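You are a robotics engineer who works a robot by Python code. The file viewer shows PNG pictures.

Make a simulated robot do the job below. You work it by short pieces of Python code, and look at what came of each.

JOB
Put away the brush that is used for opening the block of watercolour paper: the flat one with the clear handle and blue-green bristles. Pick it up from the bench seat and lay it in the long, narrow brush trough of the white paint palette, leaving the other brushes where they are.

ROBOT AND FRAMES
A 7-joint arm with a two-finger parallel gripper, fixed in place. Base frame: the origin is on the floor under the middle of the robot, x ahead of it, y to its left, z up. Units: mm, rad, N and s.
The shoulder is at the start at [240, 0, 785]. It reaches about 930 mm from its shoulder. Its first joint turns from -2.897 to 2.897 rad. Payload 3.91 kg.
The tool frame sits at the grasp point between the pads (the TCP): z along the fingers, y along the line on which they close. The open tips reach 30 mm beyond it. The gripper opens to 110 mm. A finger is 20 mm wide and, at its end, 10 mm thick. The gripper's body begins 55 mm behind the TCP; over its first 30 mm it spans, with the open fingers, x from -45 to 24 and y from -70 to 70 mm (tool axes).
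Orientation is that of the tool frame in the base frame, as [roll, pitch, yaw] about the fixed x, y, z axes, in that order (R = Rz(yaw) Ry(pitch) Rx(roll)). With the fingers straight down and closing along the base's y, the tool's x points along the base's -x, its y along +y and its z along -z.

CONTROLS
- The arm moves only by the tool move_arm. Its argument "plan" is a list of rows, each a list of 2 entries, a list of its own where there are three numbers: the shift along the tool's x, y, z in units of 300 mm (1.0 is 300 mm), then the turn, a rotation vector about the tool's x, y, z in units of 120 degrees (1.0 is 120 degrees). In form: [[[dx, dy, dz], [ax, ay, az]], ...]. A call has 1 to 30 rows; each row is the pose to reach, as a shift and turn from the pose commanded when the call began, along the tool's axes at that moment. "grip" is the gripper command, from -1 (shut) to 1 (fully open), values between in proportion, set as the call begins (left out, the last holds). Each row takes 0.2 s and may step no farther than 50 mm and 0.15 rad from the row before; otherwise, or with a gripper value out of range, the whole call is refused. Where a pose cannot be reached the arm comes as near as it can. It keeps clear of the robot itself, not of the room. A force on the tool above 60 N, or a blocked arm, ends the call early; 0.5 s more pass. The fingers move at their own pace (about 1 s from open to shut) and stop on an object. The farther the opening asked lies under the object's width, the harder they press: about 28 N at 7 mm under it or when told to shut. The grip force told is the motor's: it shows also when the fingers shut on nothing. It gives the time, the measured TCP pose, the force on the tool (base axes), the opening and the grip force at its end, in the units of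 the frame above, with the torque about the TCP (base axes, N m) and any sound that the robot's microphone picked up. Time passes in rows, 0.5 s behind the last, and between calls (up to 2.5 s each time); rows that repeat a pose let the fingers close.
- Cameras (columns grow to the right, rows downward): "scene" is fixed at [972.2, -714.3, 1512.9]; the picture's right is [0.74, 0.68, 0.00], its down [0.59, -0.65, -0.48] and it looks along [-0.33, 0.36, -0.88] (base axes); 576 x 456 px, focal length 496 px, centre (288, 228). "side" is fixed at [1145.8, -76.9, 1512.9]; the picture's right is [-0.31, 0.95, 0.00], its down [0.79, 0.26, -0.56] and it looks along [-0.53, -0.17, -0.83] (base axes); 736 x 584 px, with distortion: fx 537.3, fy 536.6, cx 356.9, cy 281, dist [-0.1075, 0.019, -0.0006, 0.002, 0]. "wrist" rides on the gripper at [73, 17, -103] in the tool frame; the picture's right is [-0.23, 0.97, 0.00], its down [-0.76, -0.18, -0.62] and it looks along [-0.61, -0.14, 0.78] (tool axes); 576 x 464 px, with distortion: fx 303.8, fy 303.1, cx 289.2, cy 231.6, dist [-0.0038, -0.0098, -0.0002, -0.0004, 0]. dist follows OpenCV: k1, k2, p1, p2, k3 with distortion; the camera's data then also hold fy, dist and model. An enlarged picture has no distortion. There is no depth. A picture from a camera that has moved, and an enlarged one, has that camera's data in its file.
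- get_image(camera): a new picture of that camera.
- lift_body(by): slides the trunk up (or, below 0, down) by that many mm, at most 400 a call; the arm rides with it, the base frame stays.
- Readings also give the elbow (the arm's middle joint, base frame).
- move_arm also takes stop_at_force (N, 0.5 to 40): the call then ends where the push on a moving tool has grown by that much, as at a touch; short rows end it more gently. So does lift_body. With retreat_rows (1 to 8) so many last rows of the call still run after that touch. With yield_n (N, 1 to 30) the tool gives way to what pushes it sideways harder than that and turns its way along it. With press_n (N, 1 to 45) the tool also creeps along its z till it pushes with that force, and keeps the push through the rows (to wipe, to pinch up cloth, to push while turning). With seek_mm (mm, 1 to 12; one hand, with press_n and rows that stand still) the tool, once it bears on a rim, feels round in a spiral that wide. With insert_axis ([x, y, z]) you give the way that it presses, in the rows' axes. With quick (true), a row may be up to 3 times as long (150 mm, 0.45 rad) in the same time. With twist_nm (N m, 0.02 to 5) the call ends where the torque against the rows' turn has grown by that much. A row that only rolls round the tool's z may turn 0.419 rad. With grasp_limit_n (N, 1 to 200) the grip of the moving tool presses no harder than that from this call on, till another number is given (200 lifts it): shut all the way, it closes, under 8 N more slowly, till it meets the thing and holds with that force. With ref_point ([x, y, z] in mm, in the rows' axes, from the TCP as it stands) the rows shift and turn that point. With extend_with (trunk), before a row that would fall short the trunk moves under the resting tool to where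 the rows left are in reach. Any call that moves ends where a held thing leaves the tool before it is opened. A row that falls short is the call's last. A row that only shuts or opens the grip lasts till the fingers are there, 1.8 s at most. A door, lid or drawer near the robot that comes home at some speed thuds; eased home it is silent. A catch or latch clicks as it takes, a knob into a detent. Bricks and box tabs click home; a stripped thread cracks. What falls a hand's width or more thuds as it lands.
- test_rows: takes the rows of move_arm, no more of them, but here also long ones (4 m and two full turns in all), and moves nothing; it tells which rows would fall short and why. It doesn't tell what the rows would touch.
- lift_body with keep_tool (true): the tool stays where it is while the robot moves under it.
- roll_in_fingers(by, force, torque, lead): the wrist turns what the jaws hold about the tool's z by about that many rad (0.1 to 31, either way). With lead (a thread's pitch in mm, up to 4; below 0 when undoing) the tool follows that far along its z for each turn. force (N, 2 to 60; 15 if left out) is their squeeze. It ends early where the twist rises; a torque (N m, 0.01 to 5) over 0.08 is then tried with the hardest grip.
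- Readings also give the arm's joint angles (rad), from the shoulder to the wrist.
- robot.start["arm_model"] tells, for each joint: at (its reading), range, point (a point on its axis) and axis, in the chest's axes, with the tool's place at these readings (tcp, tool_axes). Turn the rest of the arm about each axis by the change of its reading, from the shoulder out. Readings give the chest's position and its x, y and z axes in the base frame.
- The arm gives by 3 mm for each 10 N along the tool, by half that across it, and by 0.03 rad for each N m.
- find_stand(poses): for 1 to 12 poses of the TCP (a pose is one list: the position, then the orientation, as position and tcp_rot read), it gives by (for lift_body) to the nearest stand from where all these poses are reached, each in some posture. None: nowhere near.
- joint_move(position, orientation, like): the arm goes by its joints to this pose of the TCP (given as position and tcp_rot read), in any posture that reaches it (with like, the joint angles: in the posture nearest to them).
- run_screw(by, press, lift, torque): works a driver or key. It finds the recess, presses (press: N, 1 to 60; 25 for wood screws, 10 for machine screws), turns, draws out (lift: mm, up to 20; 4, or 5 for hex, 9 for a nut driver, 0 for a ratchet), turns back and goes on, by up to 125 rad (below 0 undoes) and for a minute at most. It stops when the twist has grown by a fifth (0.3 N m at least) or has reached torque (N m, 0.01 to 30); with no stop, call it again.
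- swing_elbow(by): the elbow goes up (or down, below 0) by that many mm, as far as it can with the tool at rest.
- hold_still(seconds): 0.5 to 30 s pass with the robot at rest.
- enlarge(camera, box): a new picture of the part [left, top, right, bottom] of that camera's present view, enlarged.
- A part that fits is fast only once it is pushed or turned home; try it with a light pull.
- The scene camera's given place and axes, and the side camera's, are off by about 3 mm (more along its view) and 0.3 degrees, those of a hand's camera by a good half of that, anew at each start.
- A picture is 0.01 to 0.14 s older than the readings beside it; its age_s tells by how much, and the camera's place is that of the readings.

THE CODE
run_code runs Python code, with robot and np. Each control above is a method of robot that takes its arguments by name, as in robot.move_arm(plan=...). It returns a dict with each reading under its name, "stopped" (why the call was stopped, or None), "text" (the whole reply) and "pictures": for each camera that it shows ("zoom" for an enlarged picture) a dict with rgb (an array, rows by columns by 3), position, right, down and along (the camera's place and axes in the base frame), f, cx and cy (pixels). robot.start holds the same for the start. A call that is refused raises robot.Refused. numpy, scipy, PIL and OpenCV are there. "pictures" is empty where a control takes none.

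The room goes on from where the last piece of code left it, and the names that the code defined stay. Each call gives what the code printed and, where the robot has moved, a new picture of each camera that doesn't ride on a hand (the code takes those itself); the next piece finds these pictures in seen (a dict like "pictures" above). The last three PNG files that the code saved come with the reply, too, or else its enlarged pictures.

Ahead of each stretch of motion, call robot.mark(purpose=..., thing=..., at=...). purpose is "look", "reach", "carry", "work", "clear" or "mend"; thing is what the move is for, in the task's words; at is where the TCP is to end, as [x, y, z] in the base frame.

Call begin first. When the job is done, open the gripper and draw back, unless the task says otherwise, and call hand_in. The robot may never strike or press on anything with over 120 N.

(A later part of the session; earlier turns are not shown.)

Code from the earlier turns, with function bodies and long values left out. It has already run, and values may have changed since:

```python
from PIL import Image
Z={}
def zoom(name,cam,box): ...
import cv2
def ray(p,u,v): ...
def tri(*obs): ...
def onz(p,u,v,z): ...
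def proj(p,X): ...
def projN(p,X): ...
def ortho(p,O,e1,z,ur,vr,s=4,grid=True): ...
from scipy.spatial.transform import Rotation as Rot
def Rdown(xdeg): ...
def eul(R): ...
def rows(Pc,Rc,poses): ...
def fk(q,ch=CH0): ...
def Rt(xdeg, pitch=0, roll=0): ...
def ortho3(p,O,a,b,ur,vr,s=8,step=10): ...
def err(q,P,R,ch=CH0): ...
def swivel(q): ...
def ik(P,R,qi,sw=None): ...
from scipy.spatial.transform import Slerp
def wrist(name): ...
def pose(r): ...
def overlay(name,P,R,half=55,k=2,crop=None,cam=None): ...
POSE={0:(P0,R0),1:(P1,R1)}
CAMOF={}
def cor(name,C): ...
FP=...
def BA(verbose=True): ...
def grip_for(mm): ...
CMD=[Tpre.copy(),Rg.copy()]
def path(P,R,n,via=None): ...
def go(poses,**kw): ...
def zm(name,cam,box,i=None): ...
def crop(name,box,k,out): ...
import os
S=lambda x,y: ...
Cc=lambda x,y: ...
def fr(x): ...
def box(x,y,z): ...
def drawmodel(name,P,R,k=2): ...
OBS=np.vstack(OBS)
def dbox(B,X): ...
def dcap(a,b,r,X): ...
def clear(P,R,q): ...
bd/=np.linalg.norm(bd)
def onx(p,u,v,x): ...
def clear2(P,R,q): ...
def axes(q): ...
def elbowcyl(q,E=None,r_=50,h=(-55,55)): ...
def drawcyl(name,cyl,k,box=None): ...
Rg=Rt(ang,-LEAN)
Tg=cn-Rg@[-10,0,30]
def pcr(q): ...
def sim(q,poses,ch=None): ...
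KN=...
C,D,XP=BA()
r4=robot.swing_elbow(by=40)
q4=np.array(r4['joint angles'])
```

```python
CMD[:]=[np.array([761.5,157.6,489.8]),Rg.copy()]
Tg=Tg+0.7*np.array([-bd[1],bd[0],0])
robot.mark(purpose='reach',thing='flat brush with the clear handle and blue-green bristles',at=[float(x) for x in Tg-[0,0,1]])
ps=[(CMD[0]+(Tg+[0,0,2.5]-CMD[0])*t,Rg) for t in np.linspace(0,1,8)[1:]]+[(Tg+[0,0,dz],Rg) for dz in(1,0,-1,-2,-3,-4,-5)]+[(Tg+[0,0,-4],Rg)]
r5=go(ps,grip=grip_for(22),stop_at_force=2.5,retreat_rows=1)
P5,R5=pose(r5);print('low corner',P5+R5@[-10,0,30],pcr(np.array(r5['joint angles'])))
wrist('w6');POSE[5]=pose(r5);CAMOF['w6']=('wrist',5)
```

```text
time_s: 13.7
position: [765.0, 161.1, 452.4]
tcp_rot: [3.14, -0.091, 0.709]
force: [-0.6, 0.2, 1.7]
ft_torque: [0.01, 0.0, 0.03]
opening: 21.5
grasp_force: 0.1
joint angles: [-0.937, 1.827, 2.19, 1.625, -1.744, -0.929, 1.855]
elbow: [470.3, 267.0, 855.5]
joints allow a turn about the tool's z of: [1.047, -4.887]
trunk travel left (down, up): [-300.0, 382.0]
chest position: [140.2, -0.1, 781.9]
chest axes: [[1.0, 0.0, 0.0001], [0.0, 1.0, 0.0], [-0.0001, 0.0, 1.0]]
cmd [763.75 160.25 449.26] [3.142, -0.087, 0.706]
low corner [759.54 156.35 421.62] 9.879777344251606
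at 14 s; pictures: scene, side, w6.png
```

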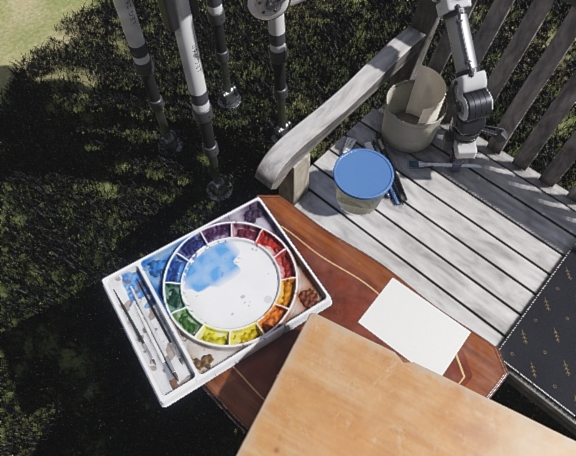

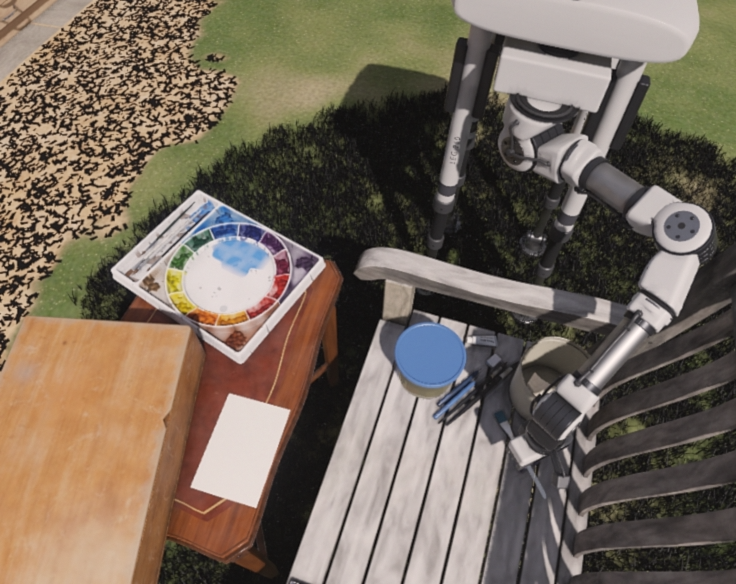

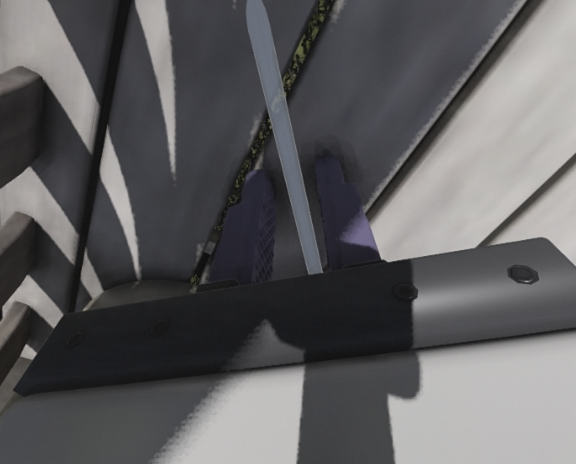

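```python
print(r5['stopped'])
zm('e5_side','side',[600,170,736,310])
zm('w6_b','wrist',[220,140,370,261],5)
zm('b5_scene','scene',[400,120,520,215])
```

```text
None
e5_side (582, 736, 3) {'position': array([1145.8,  -76.9, 1512.9]), 'right': array([-0.31,  0.95,  0.  ]), 'down': array([ 0.79,  0.26, -0.56]), 'along': array([-0.53, -0.17, -0.83]), 'f': 2112.9, 'cx': -906.8, 'cy': 461.3, 'age_s': 0.039}
w6_b (461, 576, 3) {'position': array([822. , 189.7, 559.2]), 'right': array([ 0.46, -0.89, -0.02]), 'down': array([-0.73, -0.39,  0.55]), 'along': array([-0.5 , -0.24, -0.83]), 'f': 1153.7, 'cx': 265.7, 'cy': 348.8, 'age_s': 0.031}
b5_scene (456, 576, 3) {'position': array([ 972.2, -714.3, 1512.9]), 'right': array([0.74, 0.68, 0.  ]), 'down': array([ 0.59, -0.65, -0.48]), 'along': array([-0.33,  0.36, -0.88]), 'f': 2382.3, 'cx': -537.6, 'cy': 518.4, 'age_s': 0.015}
at 14 s; pictures: e5_side.png, w6_b.png, b5_scene.png
```

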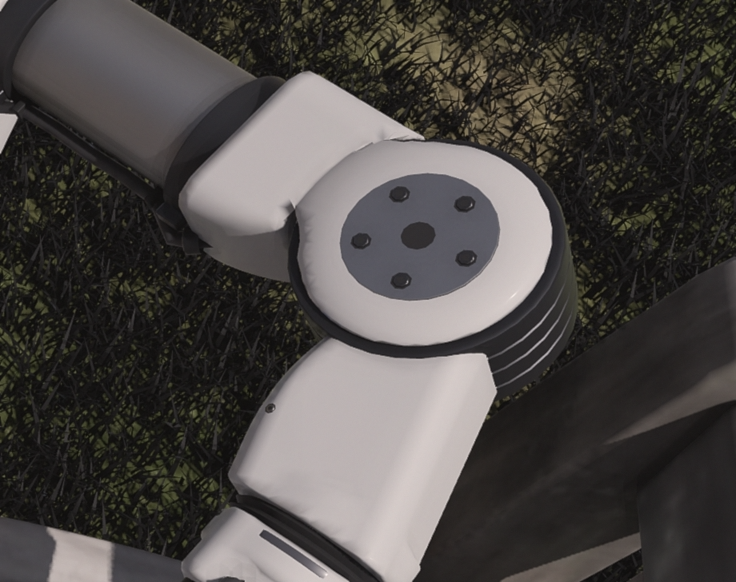

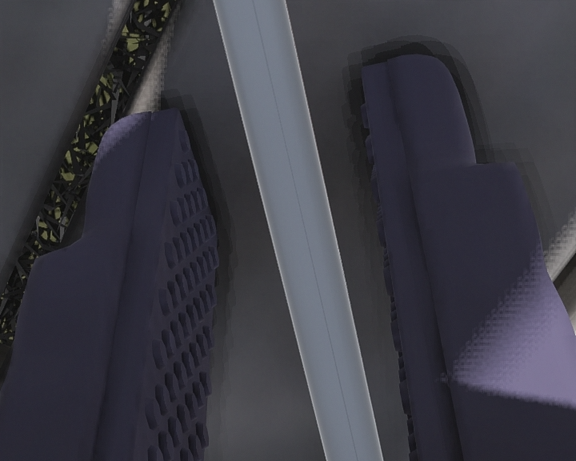

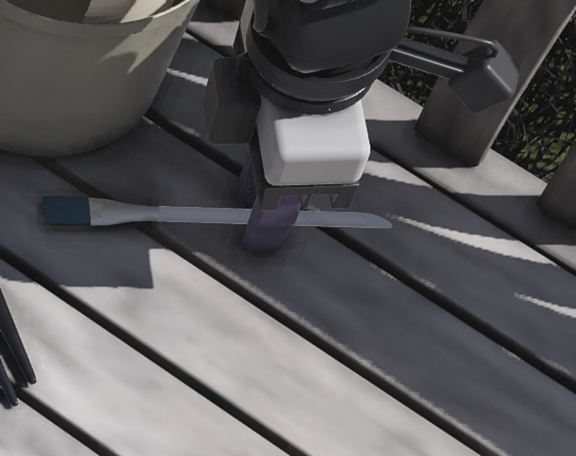

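```python
r6=robot.move_arm(plan=[[[0,0,0],[0,0,0]]],grip=-1,grasp_limit_n=18);print(r6['text'])
POSE[6]=pose(r6);wrist('w7');CAMOF['w7']=('wrist',6)
zm('w7_b','wrist',[220,140,370,261],6)
zm('b7_scene','scene',[400,120,520,215])
```

```text
time_s: 15.1
position: [764.9, 161.1, 452.4]
tcp_rot: [3.14, -0.091, 0.709]
force: [0.1, 0.1, 0.1]
mean force: [0.1, 0.09, 0.59]
ft_torque: [0.02, -0.01, 0.0]
opening: 6.7
grasp_force: 24.2
joint angles: [-0.937, 1.827, 2.19, 1.627, -1.744, -0.929, 1.854]
elbow: [470.3, 267.0, 855.5]
joints allow a turn about the tool's z of: [1.047, -4.887]
trunk travel left (down, up): [-300.0, 382.0]
chest position: [140.3, -0.1, 781.9]
chest axes: [[1.0, 0.0, 0.0], [0.0, 1.0, 0.0], [0.0, 0.0, 1.0]]
w7_b (461, 576, 3) {'position': array([821.9, 189.6, 559.3]), 'right': array([ 0.46, -0.89, -0.02]), 'down': array([-0.73, -0.39,  0.55]), 'along': array([-0.5 , -0.24, -0.83]), 'f': 1153.7, 'cx': 265.7, 'cy': 348.8, 'age_s': 0.036}
b7_scene (456, 576, 3) {'position': array([ 972.2, -714.3, 1512.9]), 'right': array([0.74, 0.68, 0.  ]), 'down': array([ 0.59, -0.65, -0.48]), 'along': array([-0.33,  0.36, -0.88]), 'f': 2382.3, 'cx': -537.6, 'cy': 518.4, 'age_s': 0.02}
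at 15 s; pictures: scene, side, w7.png, w7_b.png, b7_scene.png
```

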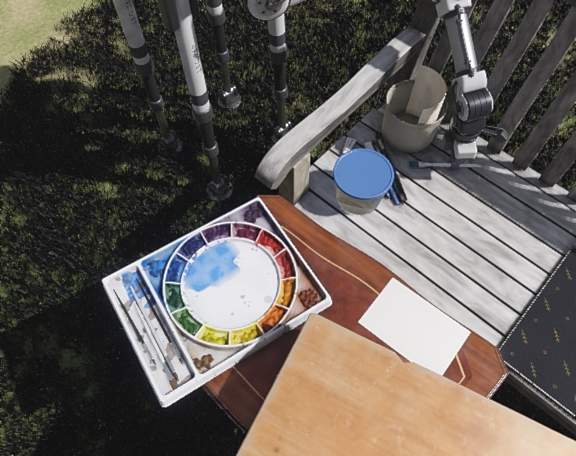

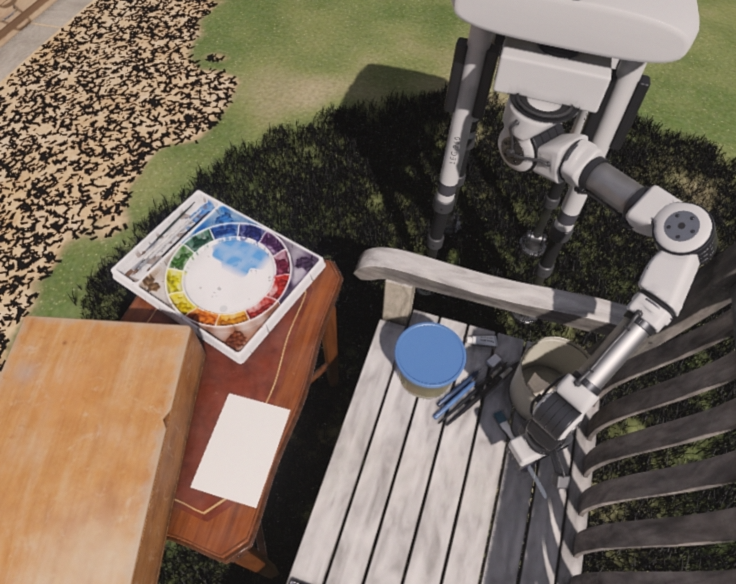

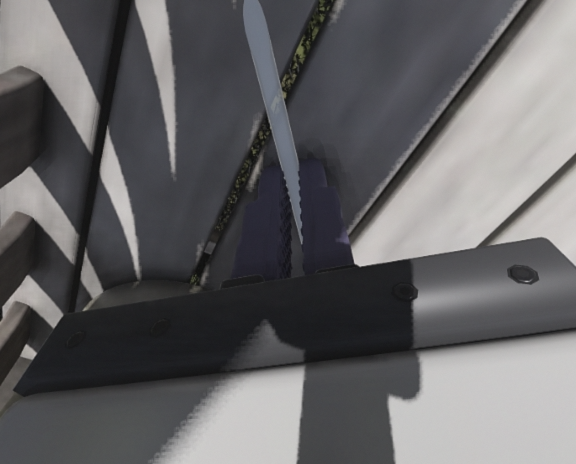

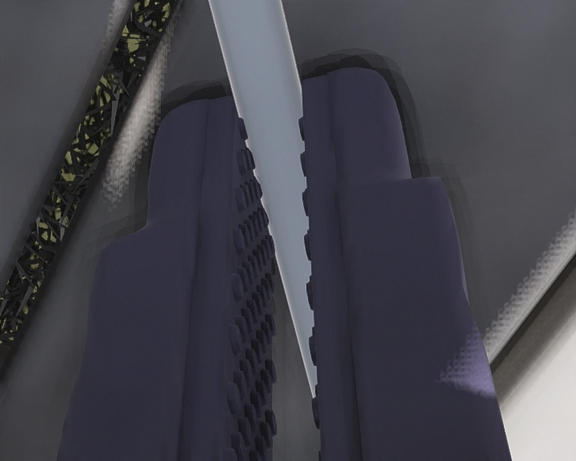

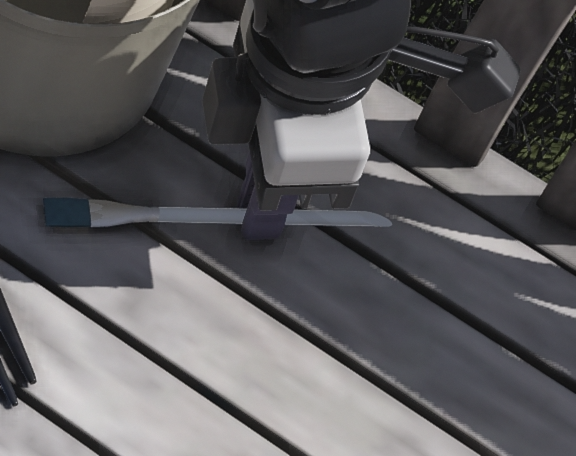

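```python
zm('p2_scene','scene',[90,255,240,415]);zm('p2_side','side',[100,180,240,300]);os.remove('p2_scene.png');os.remove('p2_side.png')
cA=tri((cor('p_side',C),512,58),(cor('p_scene',C),110,69));cB=tri((cor('p_side',C),84,435),(cor('p_scene',C),280,424));print(cA,cB)
A=np.array([450.8,-684.9]);A3=np.array([*A,0]);eang=-15.6;e=np.array([np.cos(np.radians(eang)),np.sin(np.radians(eang))]);e3=np.array([*e,0]);n3=np.array([-e[1],e[0],0])
uvz=lambda X:np.array([(X-A3)@e3,(X-A3)@n3,X[2]])
for k in XP:
    if ' ' in k: print(k,uvz(XP[k]))
Image.fromarray(np.vstack([ortho(cor(k,C),A,e,611,(-10,275),(-10,80),s=5) for k in('p2_scene','p2_side')])).save('a.png')
Image.fromarray(np.vstack([ortho(cor(k,C),A,e,623,(-10,275),(-10,80),s=5) for k in('p2_scene','p2_side')])).save('b.png')
```

```text
p2_scene (456, 576, 3) {'position': array([ 972.2, -714.3, 1512.9]), 'right': array([0.74, 0.68, 0.  ]), 'down': array([ 0.59, -0.65, -0.48]), 'along': array([-0.33,  0.36, -0.88]), 'f': 1414.5, 'cx': 638.5, 'cy': -76.9, 'age_s': 0.02}
p2_side (582, 736, 3) {'position': array([1145.8,  -76.9, 1512.9]), 'right': array([-0.31,  0.95,  0.  ]), 'down': array([ 0.79,  0.26, -0.56]), 'along': array([-0.53, -0.17, -0.83]), 'f': 2526.1, 'cx': 1268.4, 'cy': 490.1, 'age_s': 0.044}
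(array([ 450.64, -684.81,  622.4 ]), array([0.65, 0.65])) (array([ 709.07, -757.54,  620.63]), array([2.1, 2.1]))
green end [ 24.74   9.16 612.24]
green tip [202.5   17.   611.09]
green ferr [154.18  14.26 610.48]
white end [ 35.91  39.48 611.81]
white tip [248.92  39.1  611.2 ]
black end [ 27.93  55.84 610.85]
black tip [226.12  58.01 610.71]
cream end [ 67.54  32.14 611.04]
at 15 s; pictures: a.png, b.png
```

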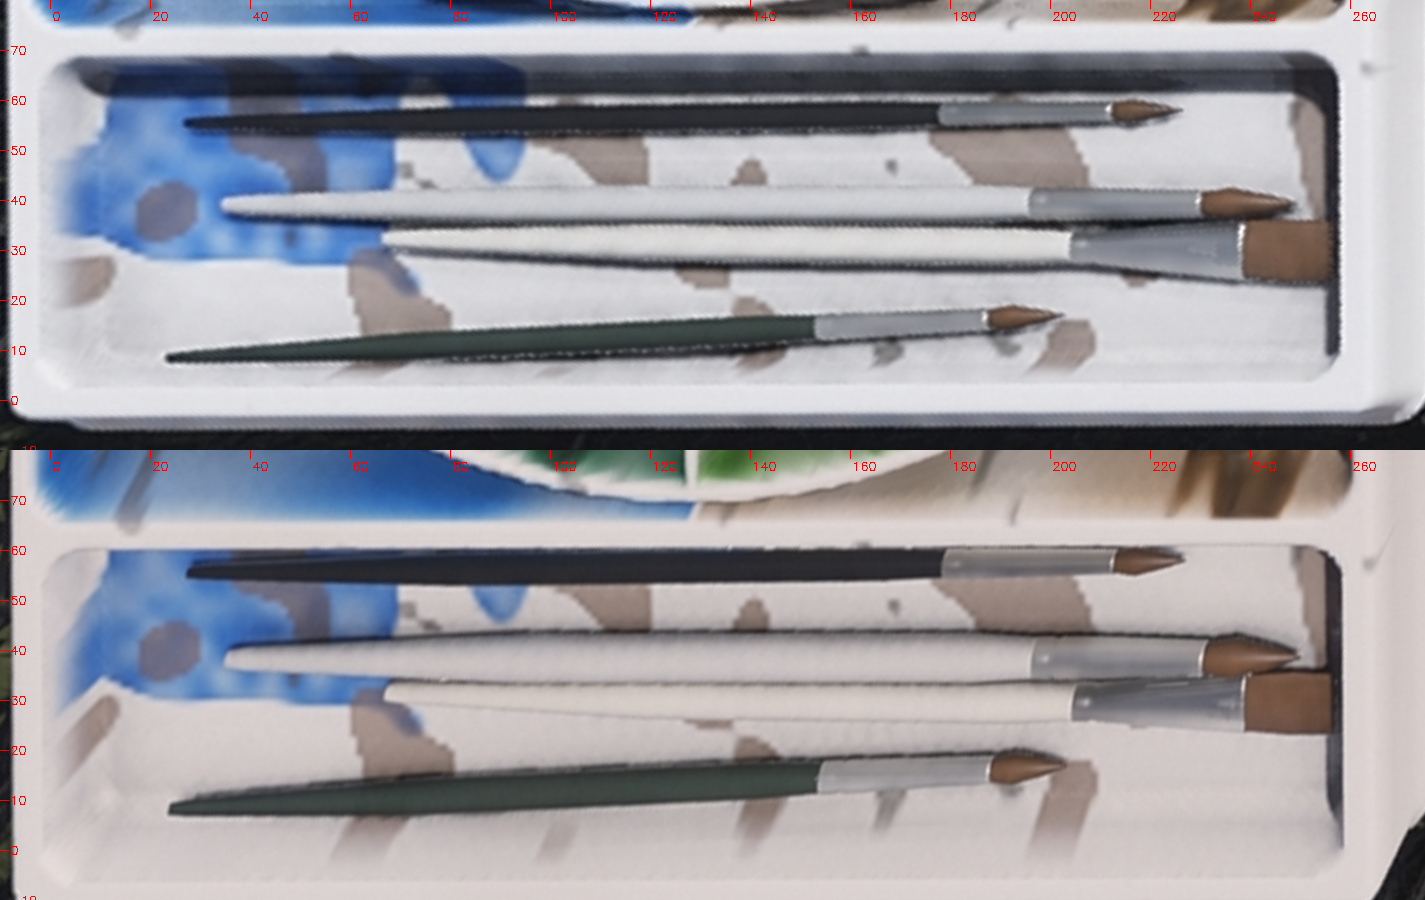

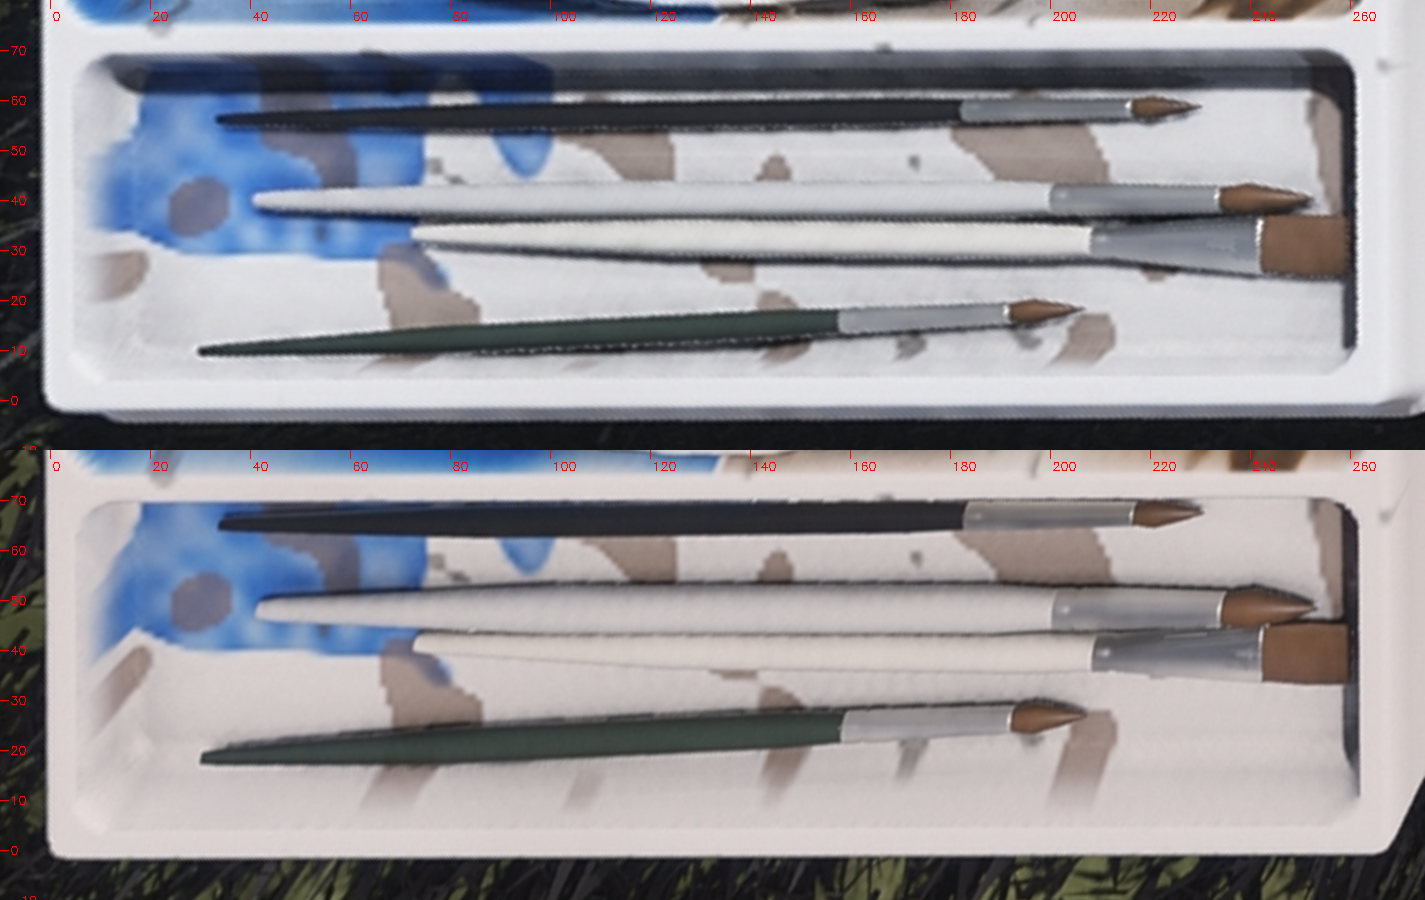

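```python
P6,R6=pose(r6);P6=np.array([764.9,161.1,452.3])
BH=R6.T@(np.array([675.1,83.3,425.0])-P6);BT=R6.T@(np.array([823.0,210.0,425.0])-P6);print('in tool',BH,BT)
BH[1]=0;BT[1]=0;BG=BH+(BT-BH)*(-10-BH[0])/(BT[0]-BH[0]);print(BG)
def Rplace(lean,roll,yaw=eang):
    # roll about the lane's axis, wrist toward the palette's middle
    ax=np.array([np.cos(np.radians(yaw)),np.sin(np.radians(yaw)),0])
    return Rot.from_rotvec(-np.radians(roll)*ax).as_matrix()@Rt(yaw,-lean)
def place_pose(lean,roll,uh=17,v=23.2,zg=622.5):
    R=Rplace(lean,roll);T=A3+v*n3+[0,0,zg]-R@BG;T=T+(uh-uvz(T+R@BH)[0])*e3;return T,R
for lean,roll in((9,15),(9,17),(10,14),(10,16),(10,18)):
    T,R=place_pose(lean,roll)
    print(lean,roll,T,'reach',np.linalg.norm(T-205*R[:,2]-[240,0,785]).round(),np.linalg.norm(T-240*R[:,2]-[240,0,785]).round(),'head',uvz(T+R@BH),'tail',uvz(T+R@BT),'fingers',[uvz(T+R@[-10,y,30]).round(1) for y in(-14,14)])
from scipy.interpolate import CubicSpline,PchipInterpolator
Tp,Rp=place_pose(9.5,16);Th=Tp-35*Rp[:,2]
W=np.array([P6,P6+[3,-5,28],[785,105,560],[785,-60,670],[722,-320,735],[632,-540,735],Th+[10,22,18],Th])
d=np.r_[0,np.cumsum(np.linalg.norm(np.diff(W,axis=0),axis=1))];sp=PchipInterpolator(d,W);print(d[-1])
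vel=np.r_[8,18,30,40,[46]*19,40,32,24,16,8,3];S_=np.cumsum(vel)/vel.sum()*d[-1]
sl=Slerp([0,1],Rot.from_matrix([R6,Rp]))
sm=lambda x:(lambda y:y*y*(3-2*y))(np.clip(x,0,1))
carry=[(sp(s),sl(sm((s-90)/(d[-1]-130))).as_matrix()) for s in S_]
print(len(carry),max(np.linalg.norm(a[0]-b[0]) for a,b in zip(carry,carry[1:])))
q=np.array(r6['joint angles'])
for i,(P,R) in enumerate(carry):
    q,er=ik(P+[0,0,3],R,q,35)
    if i<9 or i%3==1: print(i,P.round(),round(er,1),'post',round(pcr(q)),{k:round(v) for k,v in clear2(P,R,q).items()},'head',(P+R@BH).round(),round(np.linalg.norm(OBS-(P+R@BH),axis=1).min()),'tail',(P+R@BT).round())
print(robot.test_rows(plan=rows(P6,R6,carry+[(Tp,Rp)]))['text'])
```

```text
in tool [-120.8     0.56   16.39] [73.14  0.66 34.09]
[-10.    0.   26.5]
9 15 [ 587.79 -691.61  649.29] reach 716.0 710.0 head [ 17.   21.3 615.4] tail [211.32  24.63 627.82] fingers [array([128.6,  35.8, 615.5]), array([128.6,   8.8, 622.8])]
9 17 [ 588.04 -690.71  649.03] reach 711.0 703.0 head [ 17.    21.05 615.47] tail [211.32  24.81 627.77] fingers [array([128.6,  35.6, 615.1]), array([128.6,   8.8, 623.3])]
10 14 [ 587.07 -691.87  649.51] reach 717.0 710.0 head [ 17.    20.95 613.49] tail [211.07  24.89 629.26] fingers [array([128.5,  36. , 615.8]), array([128.5,   8.8, 622.5])]
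10 16 [ 587.32 -690.96  649.26] reach 711.0 703.0 head [ 17.    20.64 613.58] tail [211.07  25.12 629.2 ] fingers [array([128.5,  35.7, 615.3]), array([128.5,   8.8, 623. ])]
10 18 [ 587.57 -690.07  648.97] reach 705.0 697.0 head [ 17.    20.33 613.67] tail [211.07  25.35 629.12] fingers [array([128.5,  35.5, 614.9]), array([128.5,   8.8, 623.5])]
995.091651819994
29 43.62589136299049
0 [766. 160. 460.] 0.0 post 9 {'body': 19, 'cam': 128, 'brk': 97, 'neck': 40, 'fore': 63, 'box': 31} head [675.  83. 432.] 44 tail [823. 210. 432.]
1 [767. 157. 476.] 0.0 post 12 {'body': 22, 'cam': 134, 'brk': 106, 'neck': 44, 'fore': 76, 'box': 34} head [677.  80. 448.] 45 tail [825. 207. 448.]
2 [772. 148. 501.] 0.0 post 20 {'body': 29, 'cam': 149, 'brk': 115, 'neck': 58, 'fore': 99, 'box': 47} head [682.  71. 473.] 53 tail [830. 198. 473.]
3 [780. 129. 532.] 0.0 post 34 {'body': 52, 'cam': 163, 'brk': 135, 'neck': 84, 'fore': 131, 'box': 68} head [690.  51. 505.] 71 tail [838. 178. 505.]
4 [785. 102. 563.] 0.0 post 49 {'body': 66, 'cam': 180, 'brk': 159, 'neck': 112, 'fore': 163, 'box': 90} head [694.  25. 536.] 92 tail [843. 151. 536.]
5 [785.  72. 591.] 0.0 post 64 {'body': 86, 'cam': 200, 'brk': 182, 'neck': 139, 'fore': 192, 'box': 117} head [693.  -3. 564.] 118 tail [844. 120. 563.]
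6 [785.  38. 617.] 0.0 post 80 {'body': 116, 'cam': 222, 'brk': 210, 'neck': 171, 'fore': 222, 'box': 149} head [691. -35. 590.] 152 tail [845.  84. 590.]
7 [785.   1. 640.] 0.0 post 98 {'body': 148, 'cam': 249, 'brk': 240, 'neck': 202, 'fore': 249, 'box': 184} head [688. -68. 614.] 186 tail [847.  44. 613.]
8 [785. -37. 660.] 0.0 post 117 {'body': 181, 'cam': 279, 'brk': 270, 'neck': 233, 'fore': 274, 'box': 219} head [ 685. -102.  634.] 221 tail [849.   3. 632.]
10 [ 781. -112.  689.] 0.0 post 154 {'body': 245, 'cam': 334, 'brk': 329, 'neck': 293, 'fore': 313, 'box': 285} head [ 675. -166.  663.] 288 tail [850. -81. 662.]
13 [ 750. -232.  725.] 2.2 post 211 {'body': 344, 'cam': 425, 'brk': 421, 'neck': 384, 'fore': 354, 'box': 384} head [ 636. -266.  698.] 391 tail [ 825. -217.  698.]
16 [ 711. -351.  735.] 1.9 post 283 {'body': 439, 'cam': 518, 'brk': 512, 'neck': 471, 'fore': 388, 'box': 479} head [ 594. -362.  706.] 483 tail [ 788. -353.  710.]
19 [ 661. -468.  735.] 0.0 post 367 {'body': 539, 'cam': 615, 'brk': 606, 'neck': 561, 'fore': 436, 'box': 576} head [ 544. -459.  703.] 577 tail [ 737. -484.  712.]
22 [ 618. -585.  729.] 0.0 post 464 {'body': 641, 'cam': 720, 'brk': 709, 'neck': 661, 'fore': 495, 'box': 674} head [ 503. -565.  695.] 681 tail [ 692. -610.  708.]
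25 [ 593. -663.  698.] 0.0 post 533 {'body': 706, 'cam': 783, 'brk': 770, 'neck': 720, 'fore': 536, 'box': 739} head [ 478. -641.  663.] 752 tail [ 666. -689.  677.]
28 [ 585. -680.  682.] 0.0 post 548 {'body': 718, 'cam': 794, 'brk': 781, 'neck': 732, 'fore': 546, 'box': 752} head [ 470. -659.  648.] 769 tail [ 658. -707.  662.]
every row is in reach
at 15 s; pictures: scene, side
```

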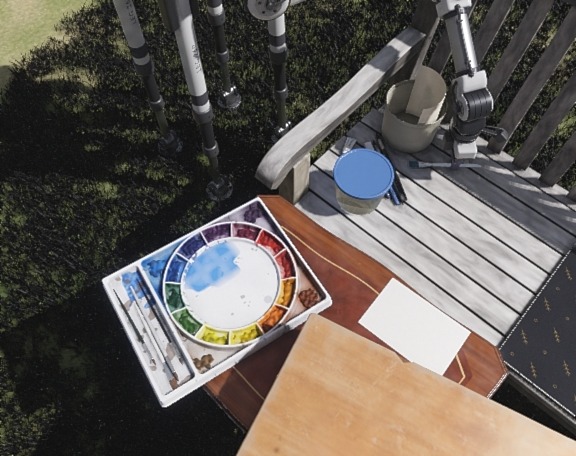

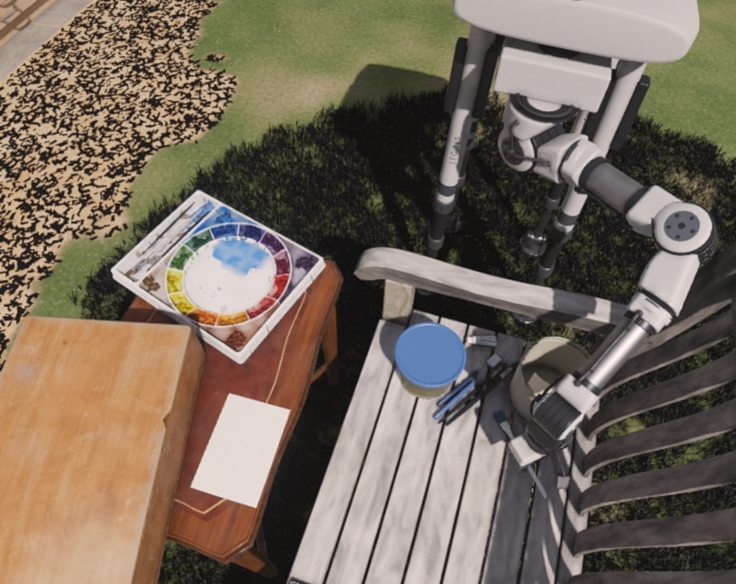

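```python
def place_pose(lean,roll,uh=17,v=23.2,zg=622.5):
    R=Rplace(lean,roll);dd=R@(BT-BH);R=Rot.from_euler('z',np.radians(eang)-np.arctan2(dd[1],dd[0])).as_matrix()@R
    T=A3+v*n3+[0,0,zg]-R@BG;T=T+(uh-uvz(T+R@BH)[0])*e3;return T,R
Tp,Rp=place_pose(9.5,16.5);Th=Tp-32*Rp[:,2]
print(uvz(Tp+Rp@BH),uvz(Tp+Rp@BT),np.linalg.norm(Tp-205*Rp[:,2]-[240,0,785]))
W=np.array([P6,P6+[4,-8,28],[785,102,560],[783,-60,670],[720,-320,733],[630,-540,733],Th+[10,22,18],Th])
d=np.r_[0,np.cumsum(np.linalg.norm(np.diff(W,axis=0),axis=1))];sp=PchipInterpolator(d,W);S_=np.cumsum(vel)/vel.sum()*d[-1]
sl=Slerp([0,1],Rot.from_matrix([Rg,Rp]))
carry=[(sp(s),sl(sm((s-90)/(d[-1]-130))).as_matrix()) for s in S_]
CMD[:]=[P6.copy(),Rg.copy()]
robot.mark(purpose='carry',thing='flat brush to the brush trough of the palette',at=[float(x) for x in Tp])
r7=go(carry)
POSE[7]=pose(r7);wrist('w8');CAMOF['w8']=('wrist',7)
zm('h_scene','scene',[90,255,240,415]);zm('h_side','side',[100,160,260,300])
```

```text
[ 17.    23.2  614.53] [211.25  23.2  628.48] 711.2078850903403
time_s: 21.2
position: [584.0, -681.0, 677.9]
tcp_rot: [2.851, -0.157, -0.24]
force: [-1.1, 0.5, -0.9]
ft_torque: [-0.05, -0.01, -0.04]
opening: 6.7
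grasp_force: 24.3
joint angles: [0.749, 1.717, 1.623, 0.66, -1.674, -1.325, 1.991]
elbow: [474.9, -270.1, 836.5]
joints allow a turn about the tool's z of: [0.873, -5.061]
trunk travel left (down, up): [-300.0, 382.0]
chest position: [140.2, -0.5, 786.8]
chest axes: [[1.0, -0.0001, 0.0], [0.0001, 1.0, 0.0], [0.0, 0.0, 1.0]]
cmd [ 585.38 -680.89  679.41] [2.85, -0.159, -0.246]
h_scene (456, 576, 3) {'position': array([ 972.2, -714.3, 1512.9]), 'right': array([0.74, 0.68, 0.  ]), 'down': array([ 0.59, -0.65, -0.48]), 'along': array([-0.33,  0.36, -0.88]), 'f': 1414.5, 'cx': 638.5, 'cy': -76.9, 'age_s': 0.041}
h_side (582, 736, 3) {'position': array([1145.8,  -76.9, 1512.9]), 'right': array([-0.31,  0.95,  0.  ]), 'down': array([ 0.79,  0.26, -0.56]), 'along': array([-0.53, -0.17, -0.83]), 'f': 2162.7, 'cx': 1098.8, 'cy': 503.3, 'age_s': 0.033}
at 21 s; pictures: scene, side, w8.png, h_scene.png, h_side.png
```

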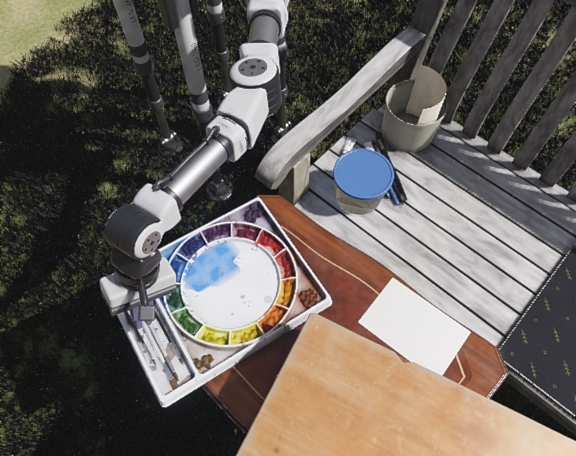

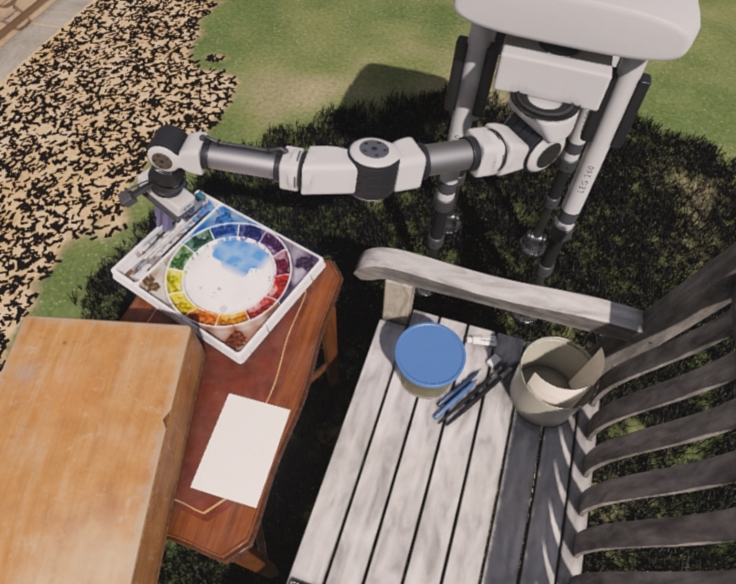

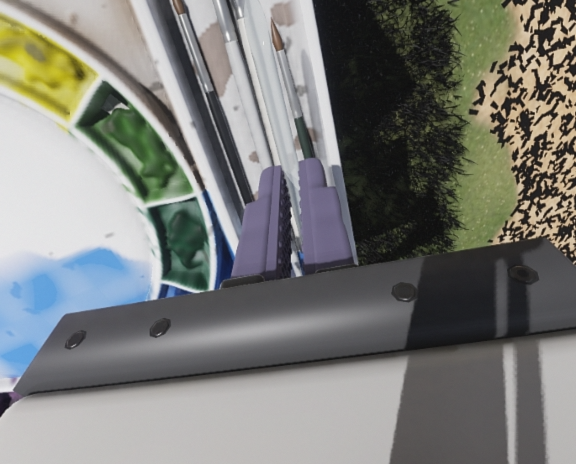

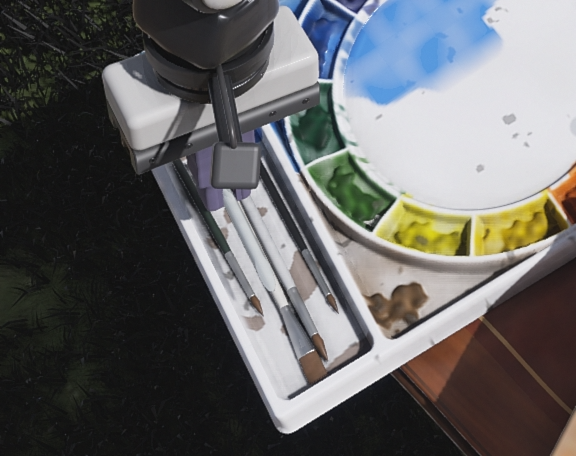

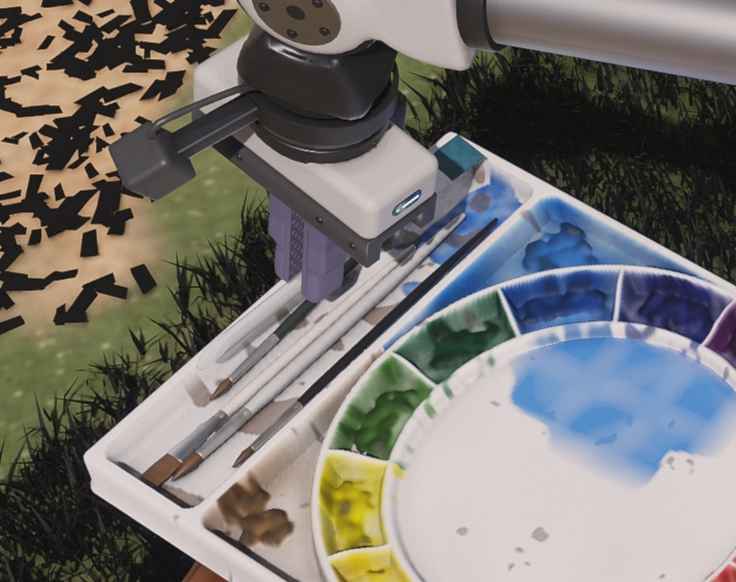

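```python
zm('h2_scene','scene',[110,295,200,375])
zm('h2_side','side',[125,185,220,270])
zm('w8_a','wrist',[165,0,345,145],7)
P7,R7=pose(r7)
for k in('h2_scene','h2_side','w8_a'):
    c=cor(k,C);print(k,'head',proj(c,P7+R7@BH),'tail',proj(c,P7+R7@BT),'green tip',proj(c,XP['green tip']),'green ferr',proj(c,XP['green ferr']),'black tip',proj(c,XP['black tip']))
```

```text
h2_scene (456, 576, 3) {'position': array([ 972.2, -714.3, 1512.9]), 'right': array([0.74, 0.68, 0.  ]), 'down': array([ 0.59, -0.65, -0.48]), 'along': array([-0.33,  0.36, -0.88]), 'f': 2828.9, 'cx': 1046.1, 'cy': -381.9, 'age_s': 0.041}
h2_side (582, 736, 3) {'position': array([1145.8,  -76.9, 1512.9]), 'right': array([-0.31,  0.95,  0.  ]), 'down': array([ 0.79,  0.26, -0.56]), 'along': array([-0.53, -0.17, -0.83]), 'f': 3576.4, 'cx': 1620.1, 'cy': 655.9, 'age_s': 0.033}
w8_a (461, 576, 3) {'position': array([ 640.3, -680.6,  791.5]), 'right': array([-0.48, -0.84,  0.24]), 'down': array([-0.73,  0.54,  0.42]), 'along': array([-0.48,  0.03, -0.88]), 'f': 951.6, 'cx': 395.8, 'cy': 732.6, 'age_s': 0.024}
h2_scene head [  68.84 -133.4 ] tail [308.23 346.79] green tip [294.69 403.13] green ferr [224.29 279.89] black tip [445.11 397.85]
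h2_side head [581.26  55.8 ] tail [129.08 420.19] green tip [151.15 483.39] green ferr [258.15 380.11] black tip [188.17 594.89]
w8_a head [ 532.73 1069.37] tail [275.9  -10.57] green tip [334.08  61.34] green ferr [418.44 370.27] black tip [ 15.9  -63.09]
at 21 s; pictures: h2_scene.png, h2_side.png, w8_a.png
```

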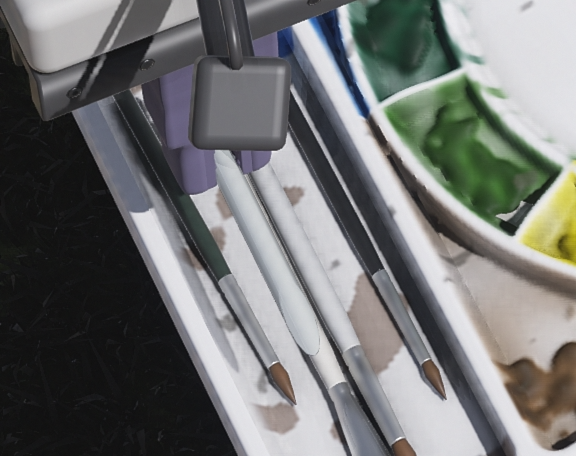

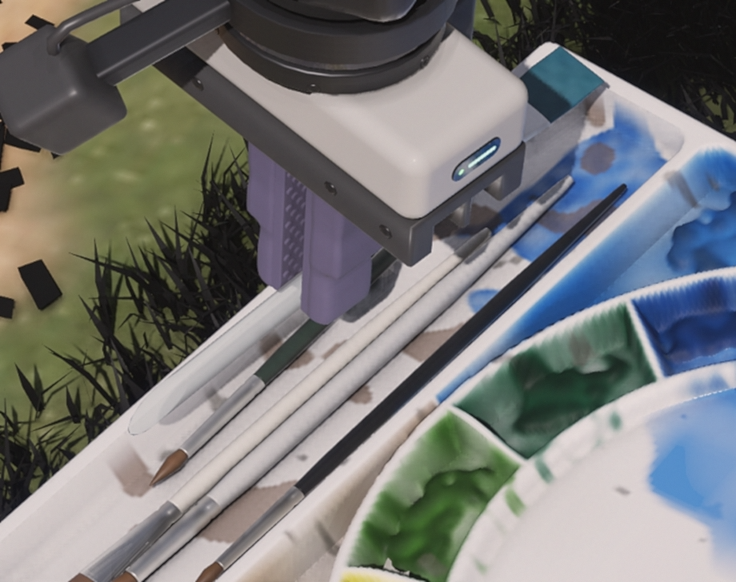

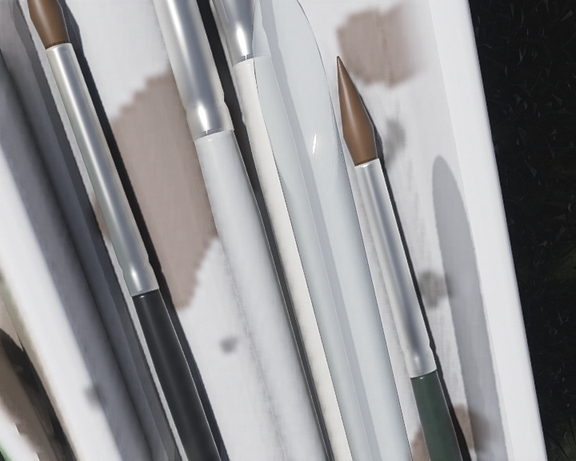

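```python
FP['green tip']+=[('w8_a',338,56),('h2_scene',296,405),('h2_side',150,486)]
FP['green ferr']+=[('w8_a',424,377),('h2_scene',225,279),('h2_side',259,380)]
FP['black ferr']=[('w8_a',146,294),('h2_scene',378,273),('h2_side',299,490)]
FP['white ferr']=[('w8_a',214,137),('h2_scene',352,349),('h2_side',214,501)]
FP['floor spot']=[('w8_a',229,345),('h2_scene',338,275),('t2_scene',252,76)][:2]
FP['floor spot2']=[('w8_a',432,288),('h2_side',218,402)][:1]+[('h2_scene',228,320)]
FP['held tail']=[('h2_scene',316,354),('h2_side',131,432)]
C,D,XP=BA(False)
for k in XP:
    if ' ' in k: print(k,uvz(XP[k]))
print({c:(C[c][:3],np.degrees(C[c][3:])) for c in C},D[7])
print('pred tail',uvz(P7+R7@BT),'pred head',uvz(P7+R7@BH),'tail in tool',R7.T@(XP['held tail']-P7))
def onplane(p,u,v,O,n):
    o,d=ray(p,u,v);return o+d*((O-o)@n)/(d@n)
c=cor('h2_side',C)
o,d_=ray(c,582,65)
X=onplane(c,582,65,P7,R7[:,1]);print('head in tool (top of bristle end)',R7.T@(X-P7),uvz(X))
print([uvz(onplane(c,u,v,X,R7[:,2])) for u,v in((560,47),(604,83))])
c=cor('w8_a',C)
for u,v in((292,40),(377,460)): print('handle',R7.T@(onplane(c,u,v,P7+R7@BG,np.cross(R7[:,1],R7@(BT-BH)))-P7))
```

```text
green end [ 24.53   8.96 612.94]
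green tip [202.92  16.79 611.76]
green ferr [153.6   14.05 611.07]
white end [ 35.7   39.26 612.47]
white tip [248.69  38.73 611.89]
black end [ 27.71  55.62 611.49]
black tip [225.9   57.65 611.37]
cream end [ 67.32  31.9  611.71]
black ferr [178.32  57.02 611.55]
white ferr [196.78  39.35 613.29]
floor spot [166.17  44.93 595.7 ]
floor spot2 [167.28   9.81 613.41]
held tail [206.35  32.71 654.08]
{'scene': (array([-3.17,  0.15, -0.43]), array([-0.27, -0.14,  0.23])), 'side': (array([ 1.84, -1.12, -0.7 ]), array([ 0.01, -0.09, -0.09])), 'wrist': (array([-3.25,  0.41,  1.42]), array([0.12, 0.22, 0.05]))} [ 0.19  0.14 -0.19]
pred tail [204.87  32.31 657.08] pred head [ 10.6   31.11 643.5 ] tail in tool [74.15 -1.25 37.05]
head in tool (top of bristle end) [-121.56   -0.     20.57] [ 10.51  29.91 639.43]
[array([ 10.09,  20.56, 642.14]), array([ 10.93,  39.25, 636.72])]
handle [68.29  0.42 33.65]
handle [18.77 -1.54 29.13]
at 21 s; pictures: none, as the robot has not moved
```

```python
offs=[POSE[i][1].T@(Z[k]['position']-POSE[i][0]) for i,k in((0,'w0'),(1,'w1'),(2,'w2'),(3,'w4'),(5,'w6'),(7,'w8'))];print(np.array(offs))
Pc=(P7+Z['w8']['position']-R7@np.mean(offs,0))/2;print(Pc)
Tp,Rp=place_pose(9.0,17,uh=18,v=22.8,zg=624.5)
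print(Tp,'head',uvz(Tp+Rp@BH),'tail',uvz(Tp+Rp@BT),[uvz(Tp+Rp@[-10,y,30]).round(1) for y in(-16.5,16.5)])
CMD[:]=[Pc.copy(),R7.copy()]
ts=[0.15,0.33,0.51,0.68,0.82,0.92,0.97,1.0];sl=Slerp([0,1],Rot.from_matrix([R7,Rp]))
ps=[(np.r_[(Pc+(Tp-Pc)*min(1,t/0.9))[:2],Pc[2]+(Tp[2]-Pc[2])*t],sl(min(1,t/0.8)).as_matrix()) for t in ts]
tr=robot.test_rows(plan=rows(*CMD,ps))['text'];print(tr)
if tr.startswith('every'):
    robot.mark(purpose='carry',thing='flat brush into the brush trough of the palette',at=[float(x) for x in Tp])
    r8=go(ps,stop_at_force=2);print(r8['stopped'])
    P8,R8=pose(r8);POSE[8]=(P8,R8);print('head',uvz(P8+R8@BH),'grasp',uvz(P8+R8@BG),'tail',uvz(P8+R8@BT))
    zm('i_scene','scene',[110,295,200,375]);zm('i_side','side',[125,185,220,270]);zm('w9_a','wrist',[190,0,440,202],8)
```

```text
[[  72.91   18.4  -103.24]
 [  72.18   16.85 -102.56]
 [  71.91   17.68 -101.88]
 [  73.27   16.85 -104.57]
 [  71.33   15.56 -100.71]
 [  71.68   16.51 -103.27]]
[ 583.79 -680.63  678.06]
[ 589.04 -691.52  651.03] head [ 18.    22.8  617.47] tail [212.36  22.8  629.77] [array([129.9,  37.6, 616.4]), array([129.3,   6. , 626. ])]
every row is in reach
time_s: 23.3
position: [589.5, -693.7, 649.9]
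tcp_rot: [2.842, -0.153, -0.249]
force: [0.1, 0.3, -0.7]
ft_torque: [0.03, 0.0, -0.02]
opening: 6.7
grasp_force: 24.3
joint angles: [0.815, 1.665, 1.613, 0.529, -1.66, -1.297, 2.07]
elbow: [458.9, -284.3, 819.8]
joints allow a turn about the tool's z of: [0.873, -5.061]
trunk travel left (down, up): [-300.0, 382.0]
chest position: [140.2, -0.5, 786.8]
chest axes: [[1.0, 0.0, 0.0], [0.0, 1.0, 0.0], [0.0, 0.0, 1.0]]
cmd [ 589.04 -691.52  651.03] [2.841, -0.15, -0.245]
None
head [ 19.1   21.26 616.01] grasp [130.12  20.86 623.35] tail [213.42  20.56 628.86]
i_scene (456, 576, 3) {'position': array([ 972.2, -714.3, 1512.9]), 'right': array([0.74, 0.68, 0.  ]), 'down': array([ 0.59, -0.65, -0.48]), 'along': array([-0.33,  0.36, -0.88]), 'f': 2828.9, 'cx': 1046.1, 'cy': -381.9, 'age_s': 0.039}
i_side (582, 736, 3) {'position': array([1145.8,  -76.9, 1512.9]), 'right': array([-0.31,  0.95,  0.  ]), 'down': array([ 0.79,  0.26, -0.56]), 'along': array([-0.53, -0.17, -0.83]), 'f': 3576.4, 'cx': 1620.1, 'cy': 655.9, 'age_s': 0.03}
w9_a (461, 576, 3) {'position': array([ 646.7, -692.7,  763.4]), 'right': array([-0.49, -0.84,  0.25]), 'down': array([-0.72,  0.55,  0.42]), 'along': array([-0.49,  0.03, -0.87]), 'f': 683.3, 'cx': 228.6, 'cy': 527.3, 'age_s': 0.022}
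at 23 s; pictures: scene, side, i_scene.png, i_side.png, w9_a.png
```

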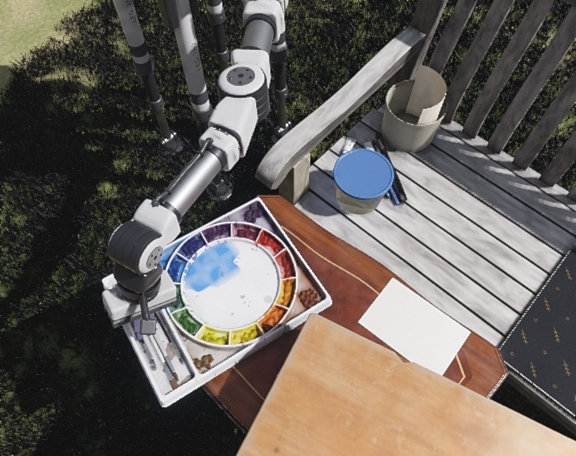

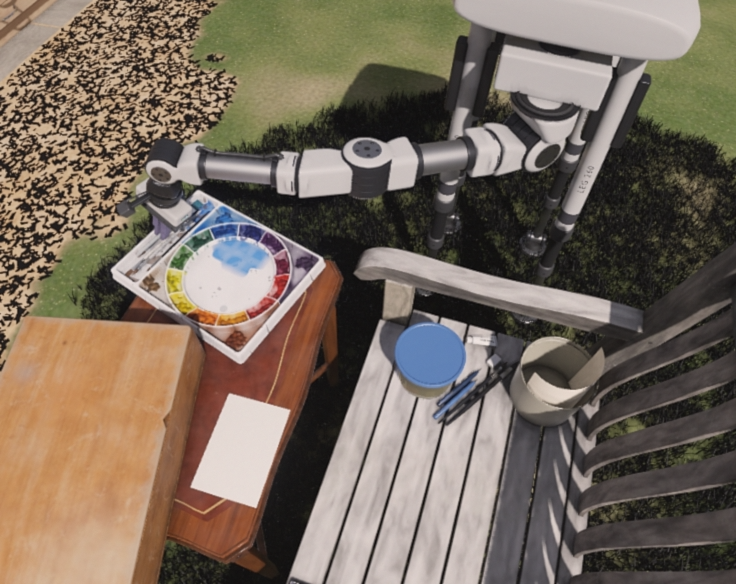

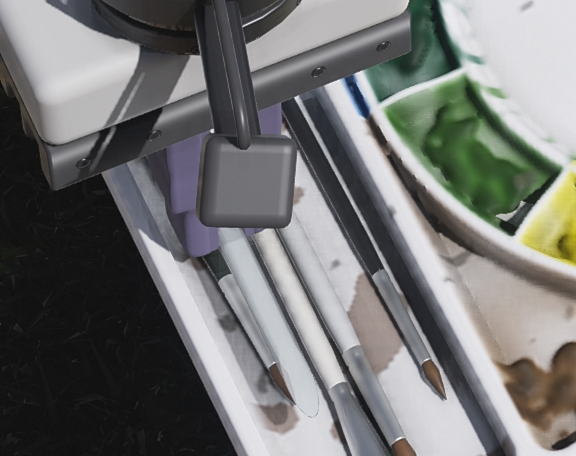

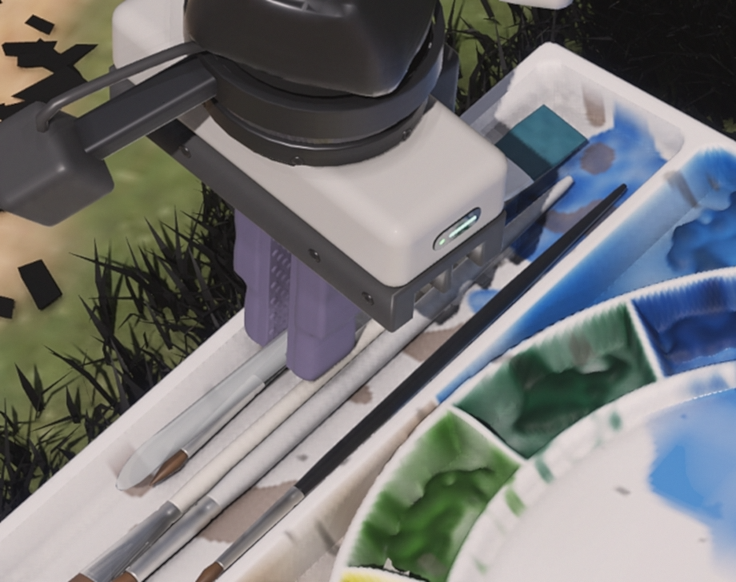

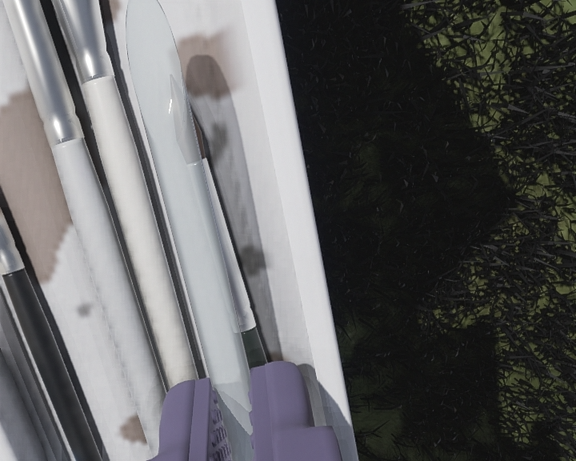

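```python
print('tail',uvz(tri((cor('i_scene',C),312,417),(cor('i_side',C),119,488))[0]))
c=cor('i_side',C);X=onplane(c,565,124,P8,R8[:,1]);print('head',uvz(X))
print(P8,Z['w9_a']['position']-R8@np.mean(offs,0))
im=ortho(cor('i_scene',C),A,e,625,(110,240),(-5,55),s=8);im2=ortho(cor('i_scene',C),A,e,612,(110,240),(-5,55),s=8)
Image.fromarray(np.vstack([im,im2])).save('a.png')
```

```text
tail [213.41  20.81 625.02]
head [ 17.87  19.86 611.31]
[ 589.5 -693.7  649.9] [ 589.29 -692.64  650.46]
at 23 s; pictures: a.png
```

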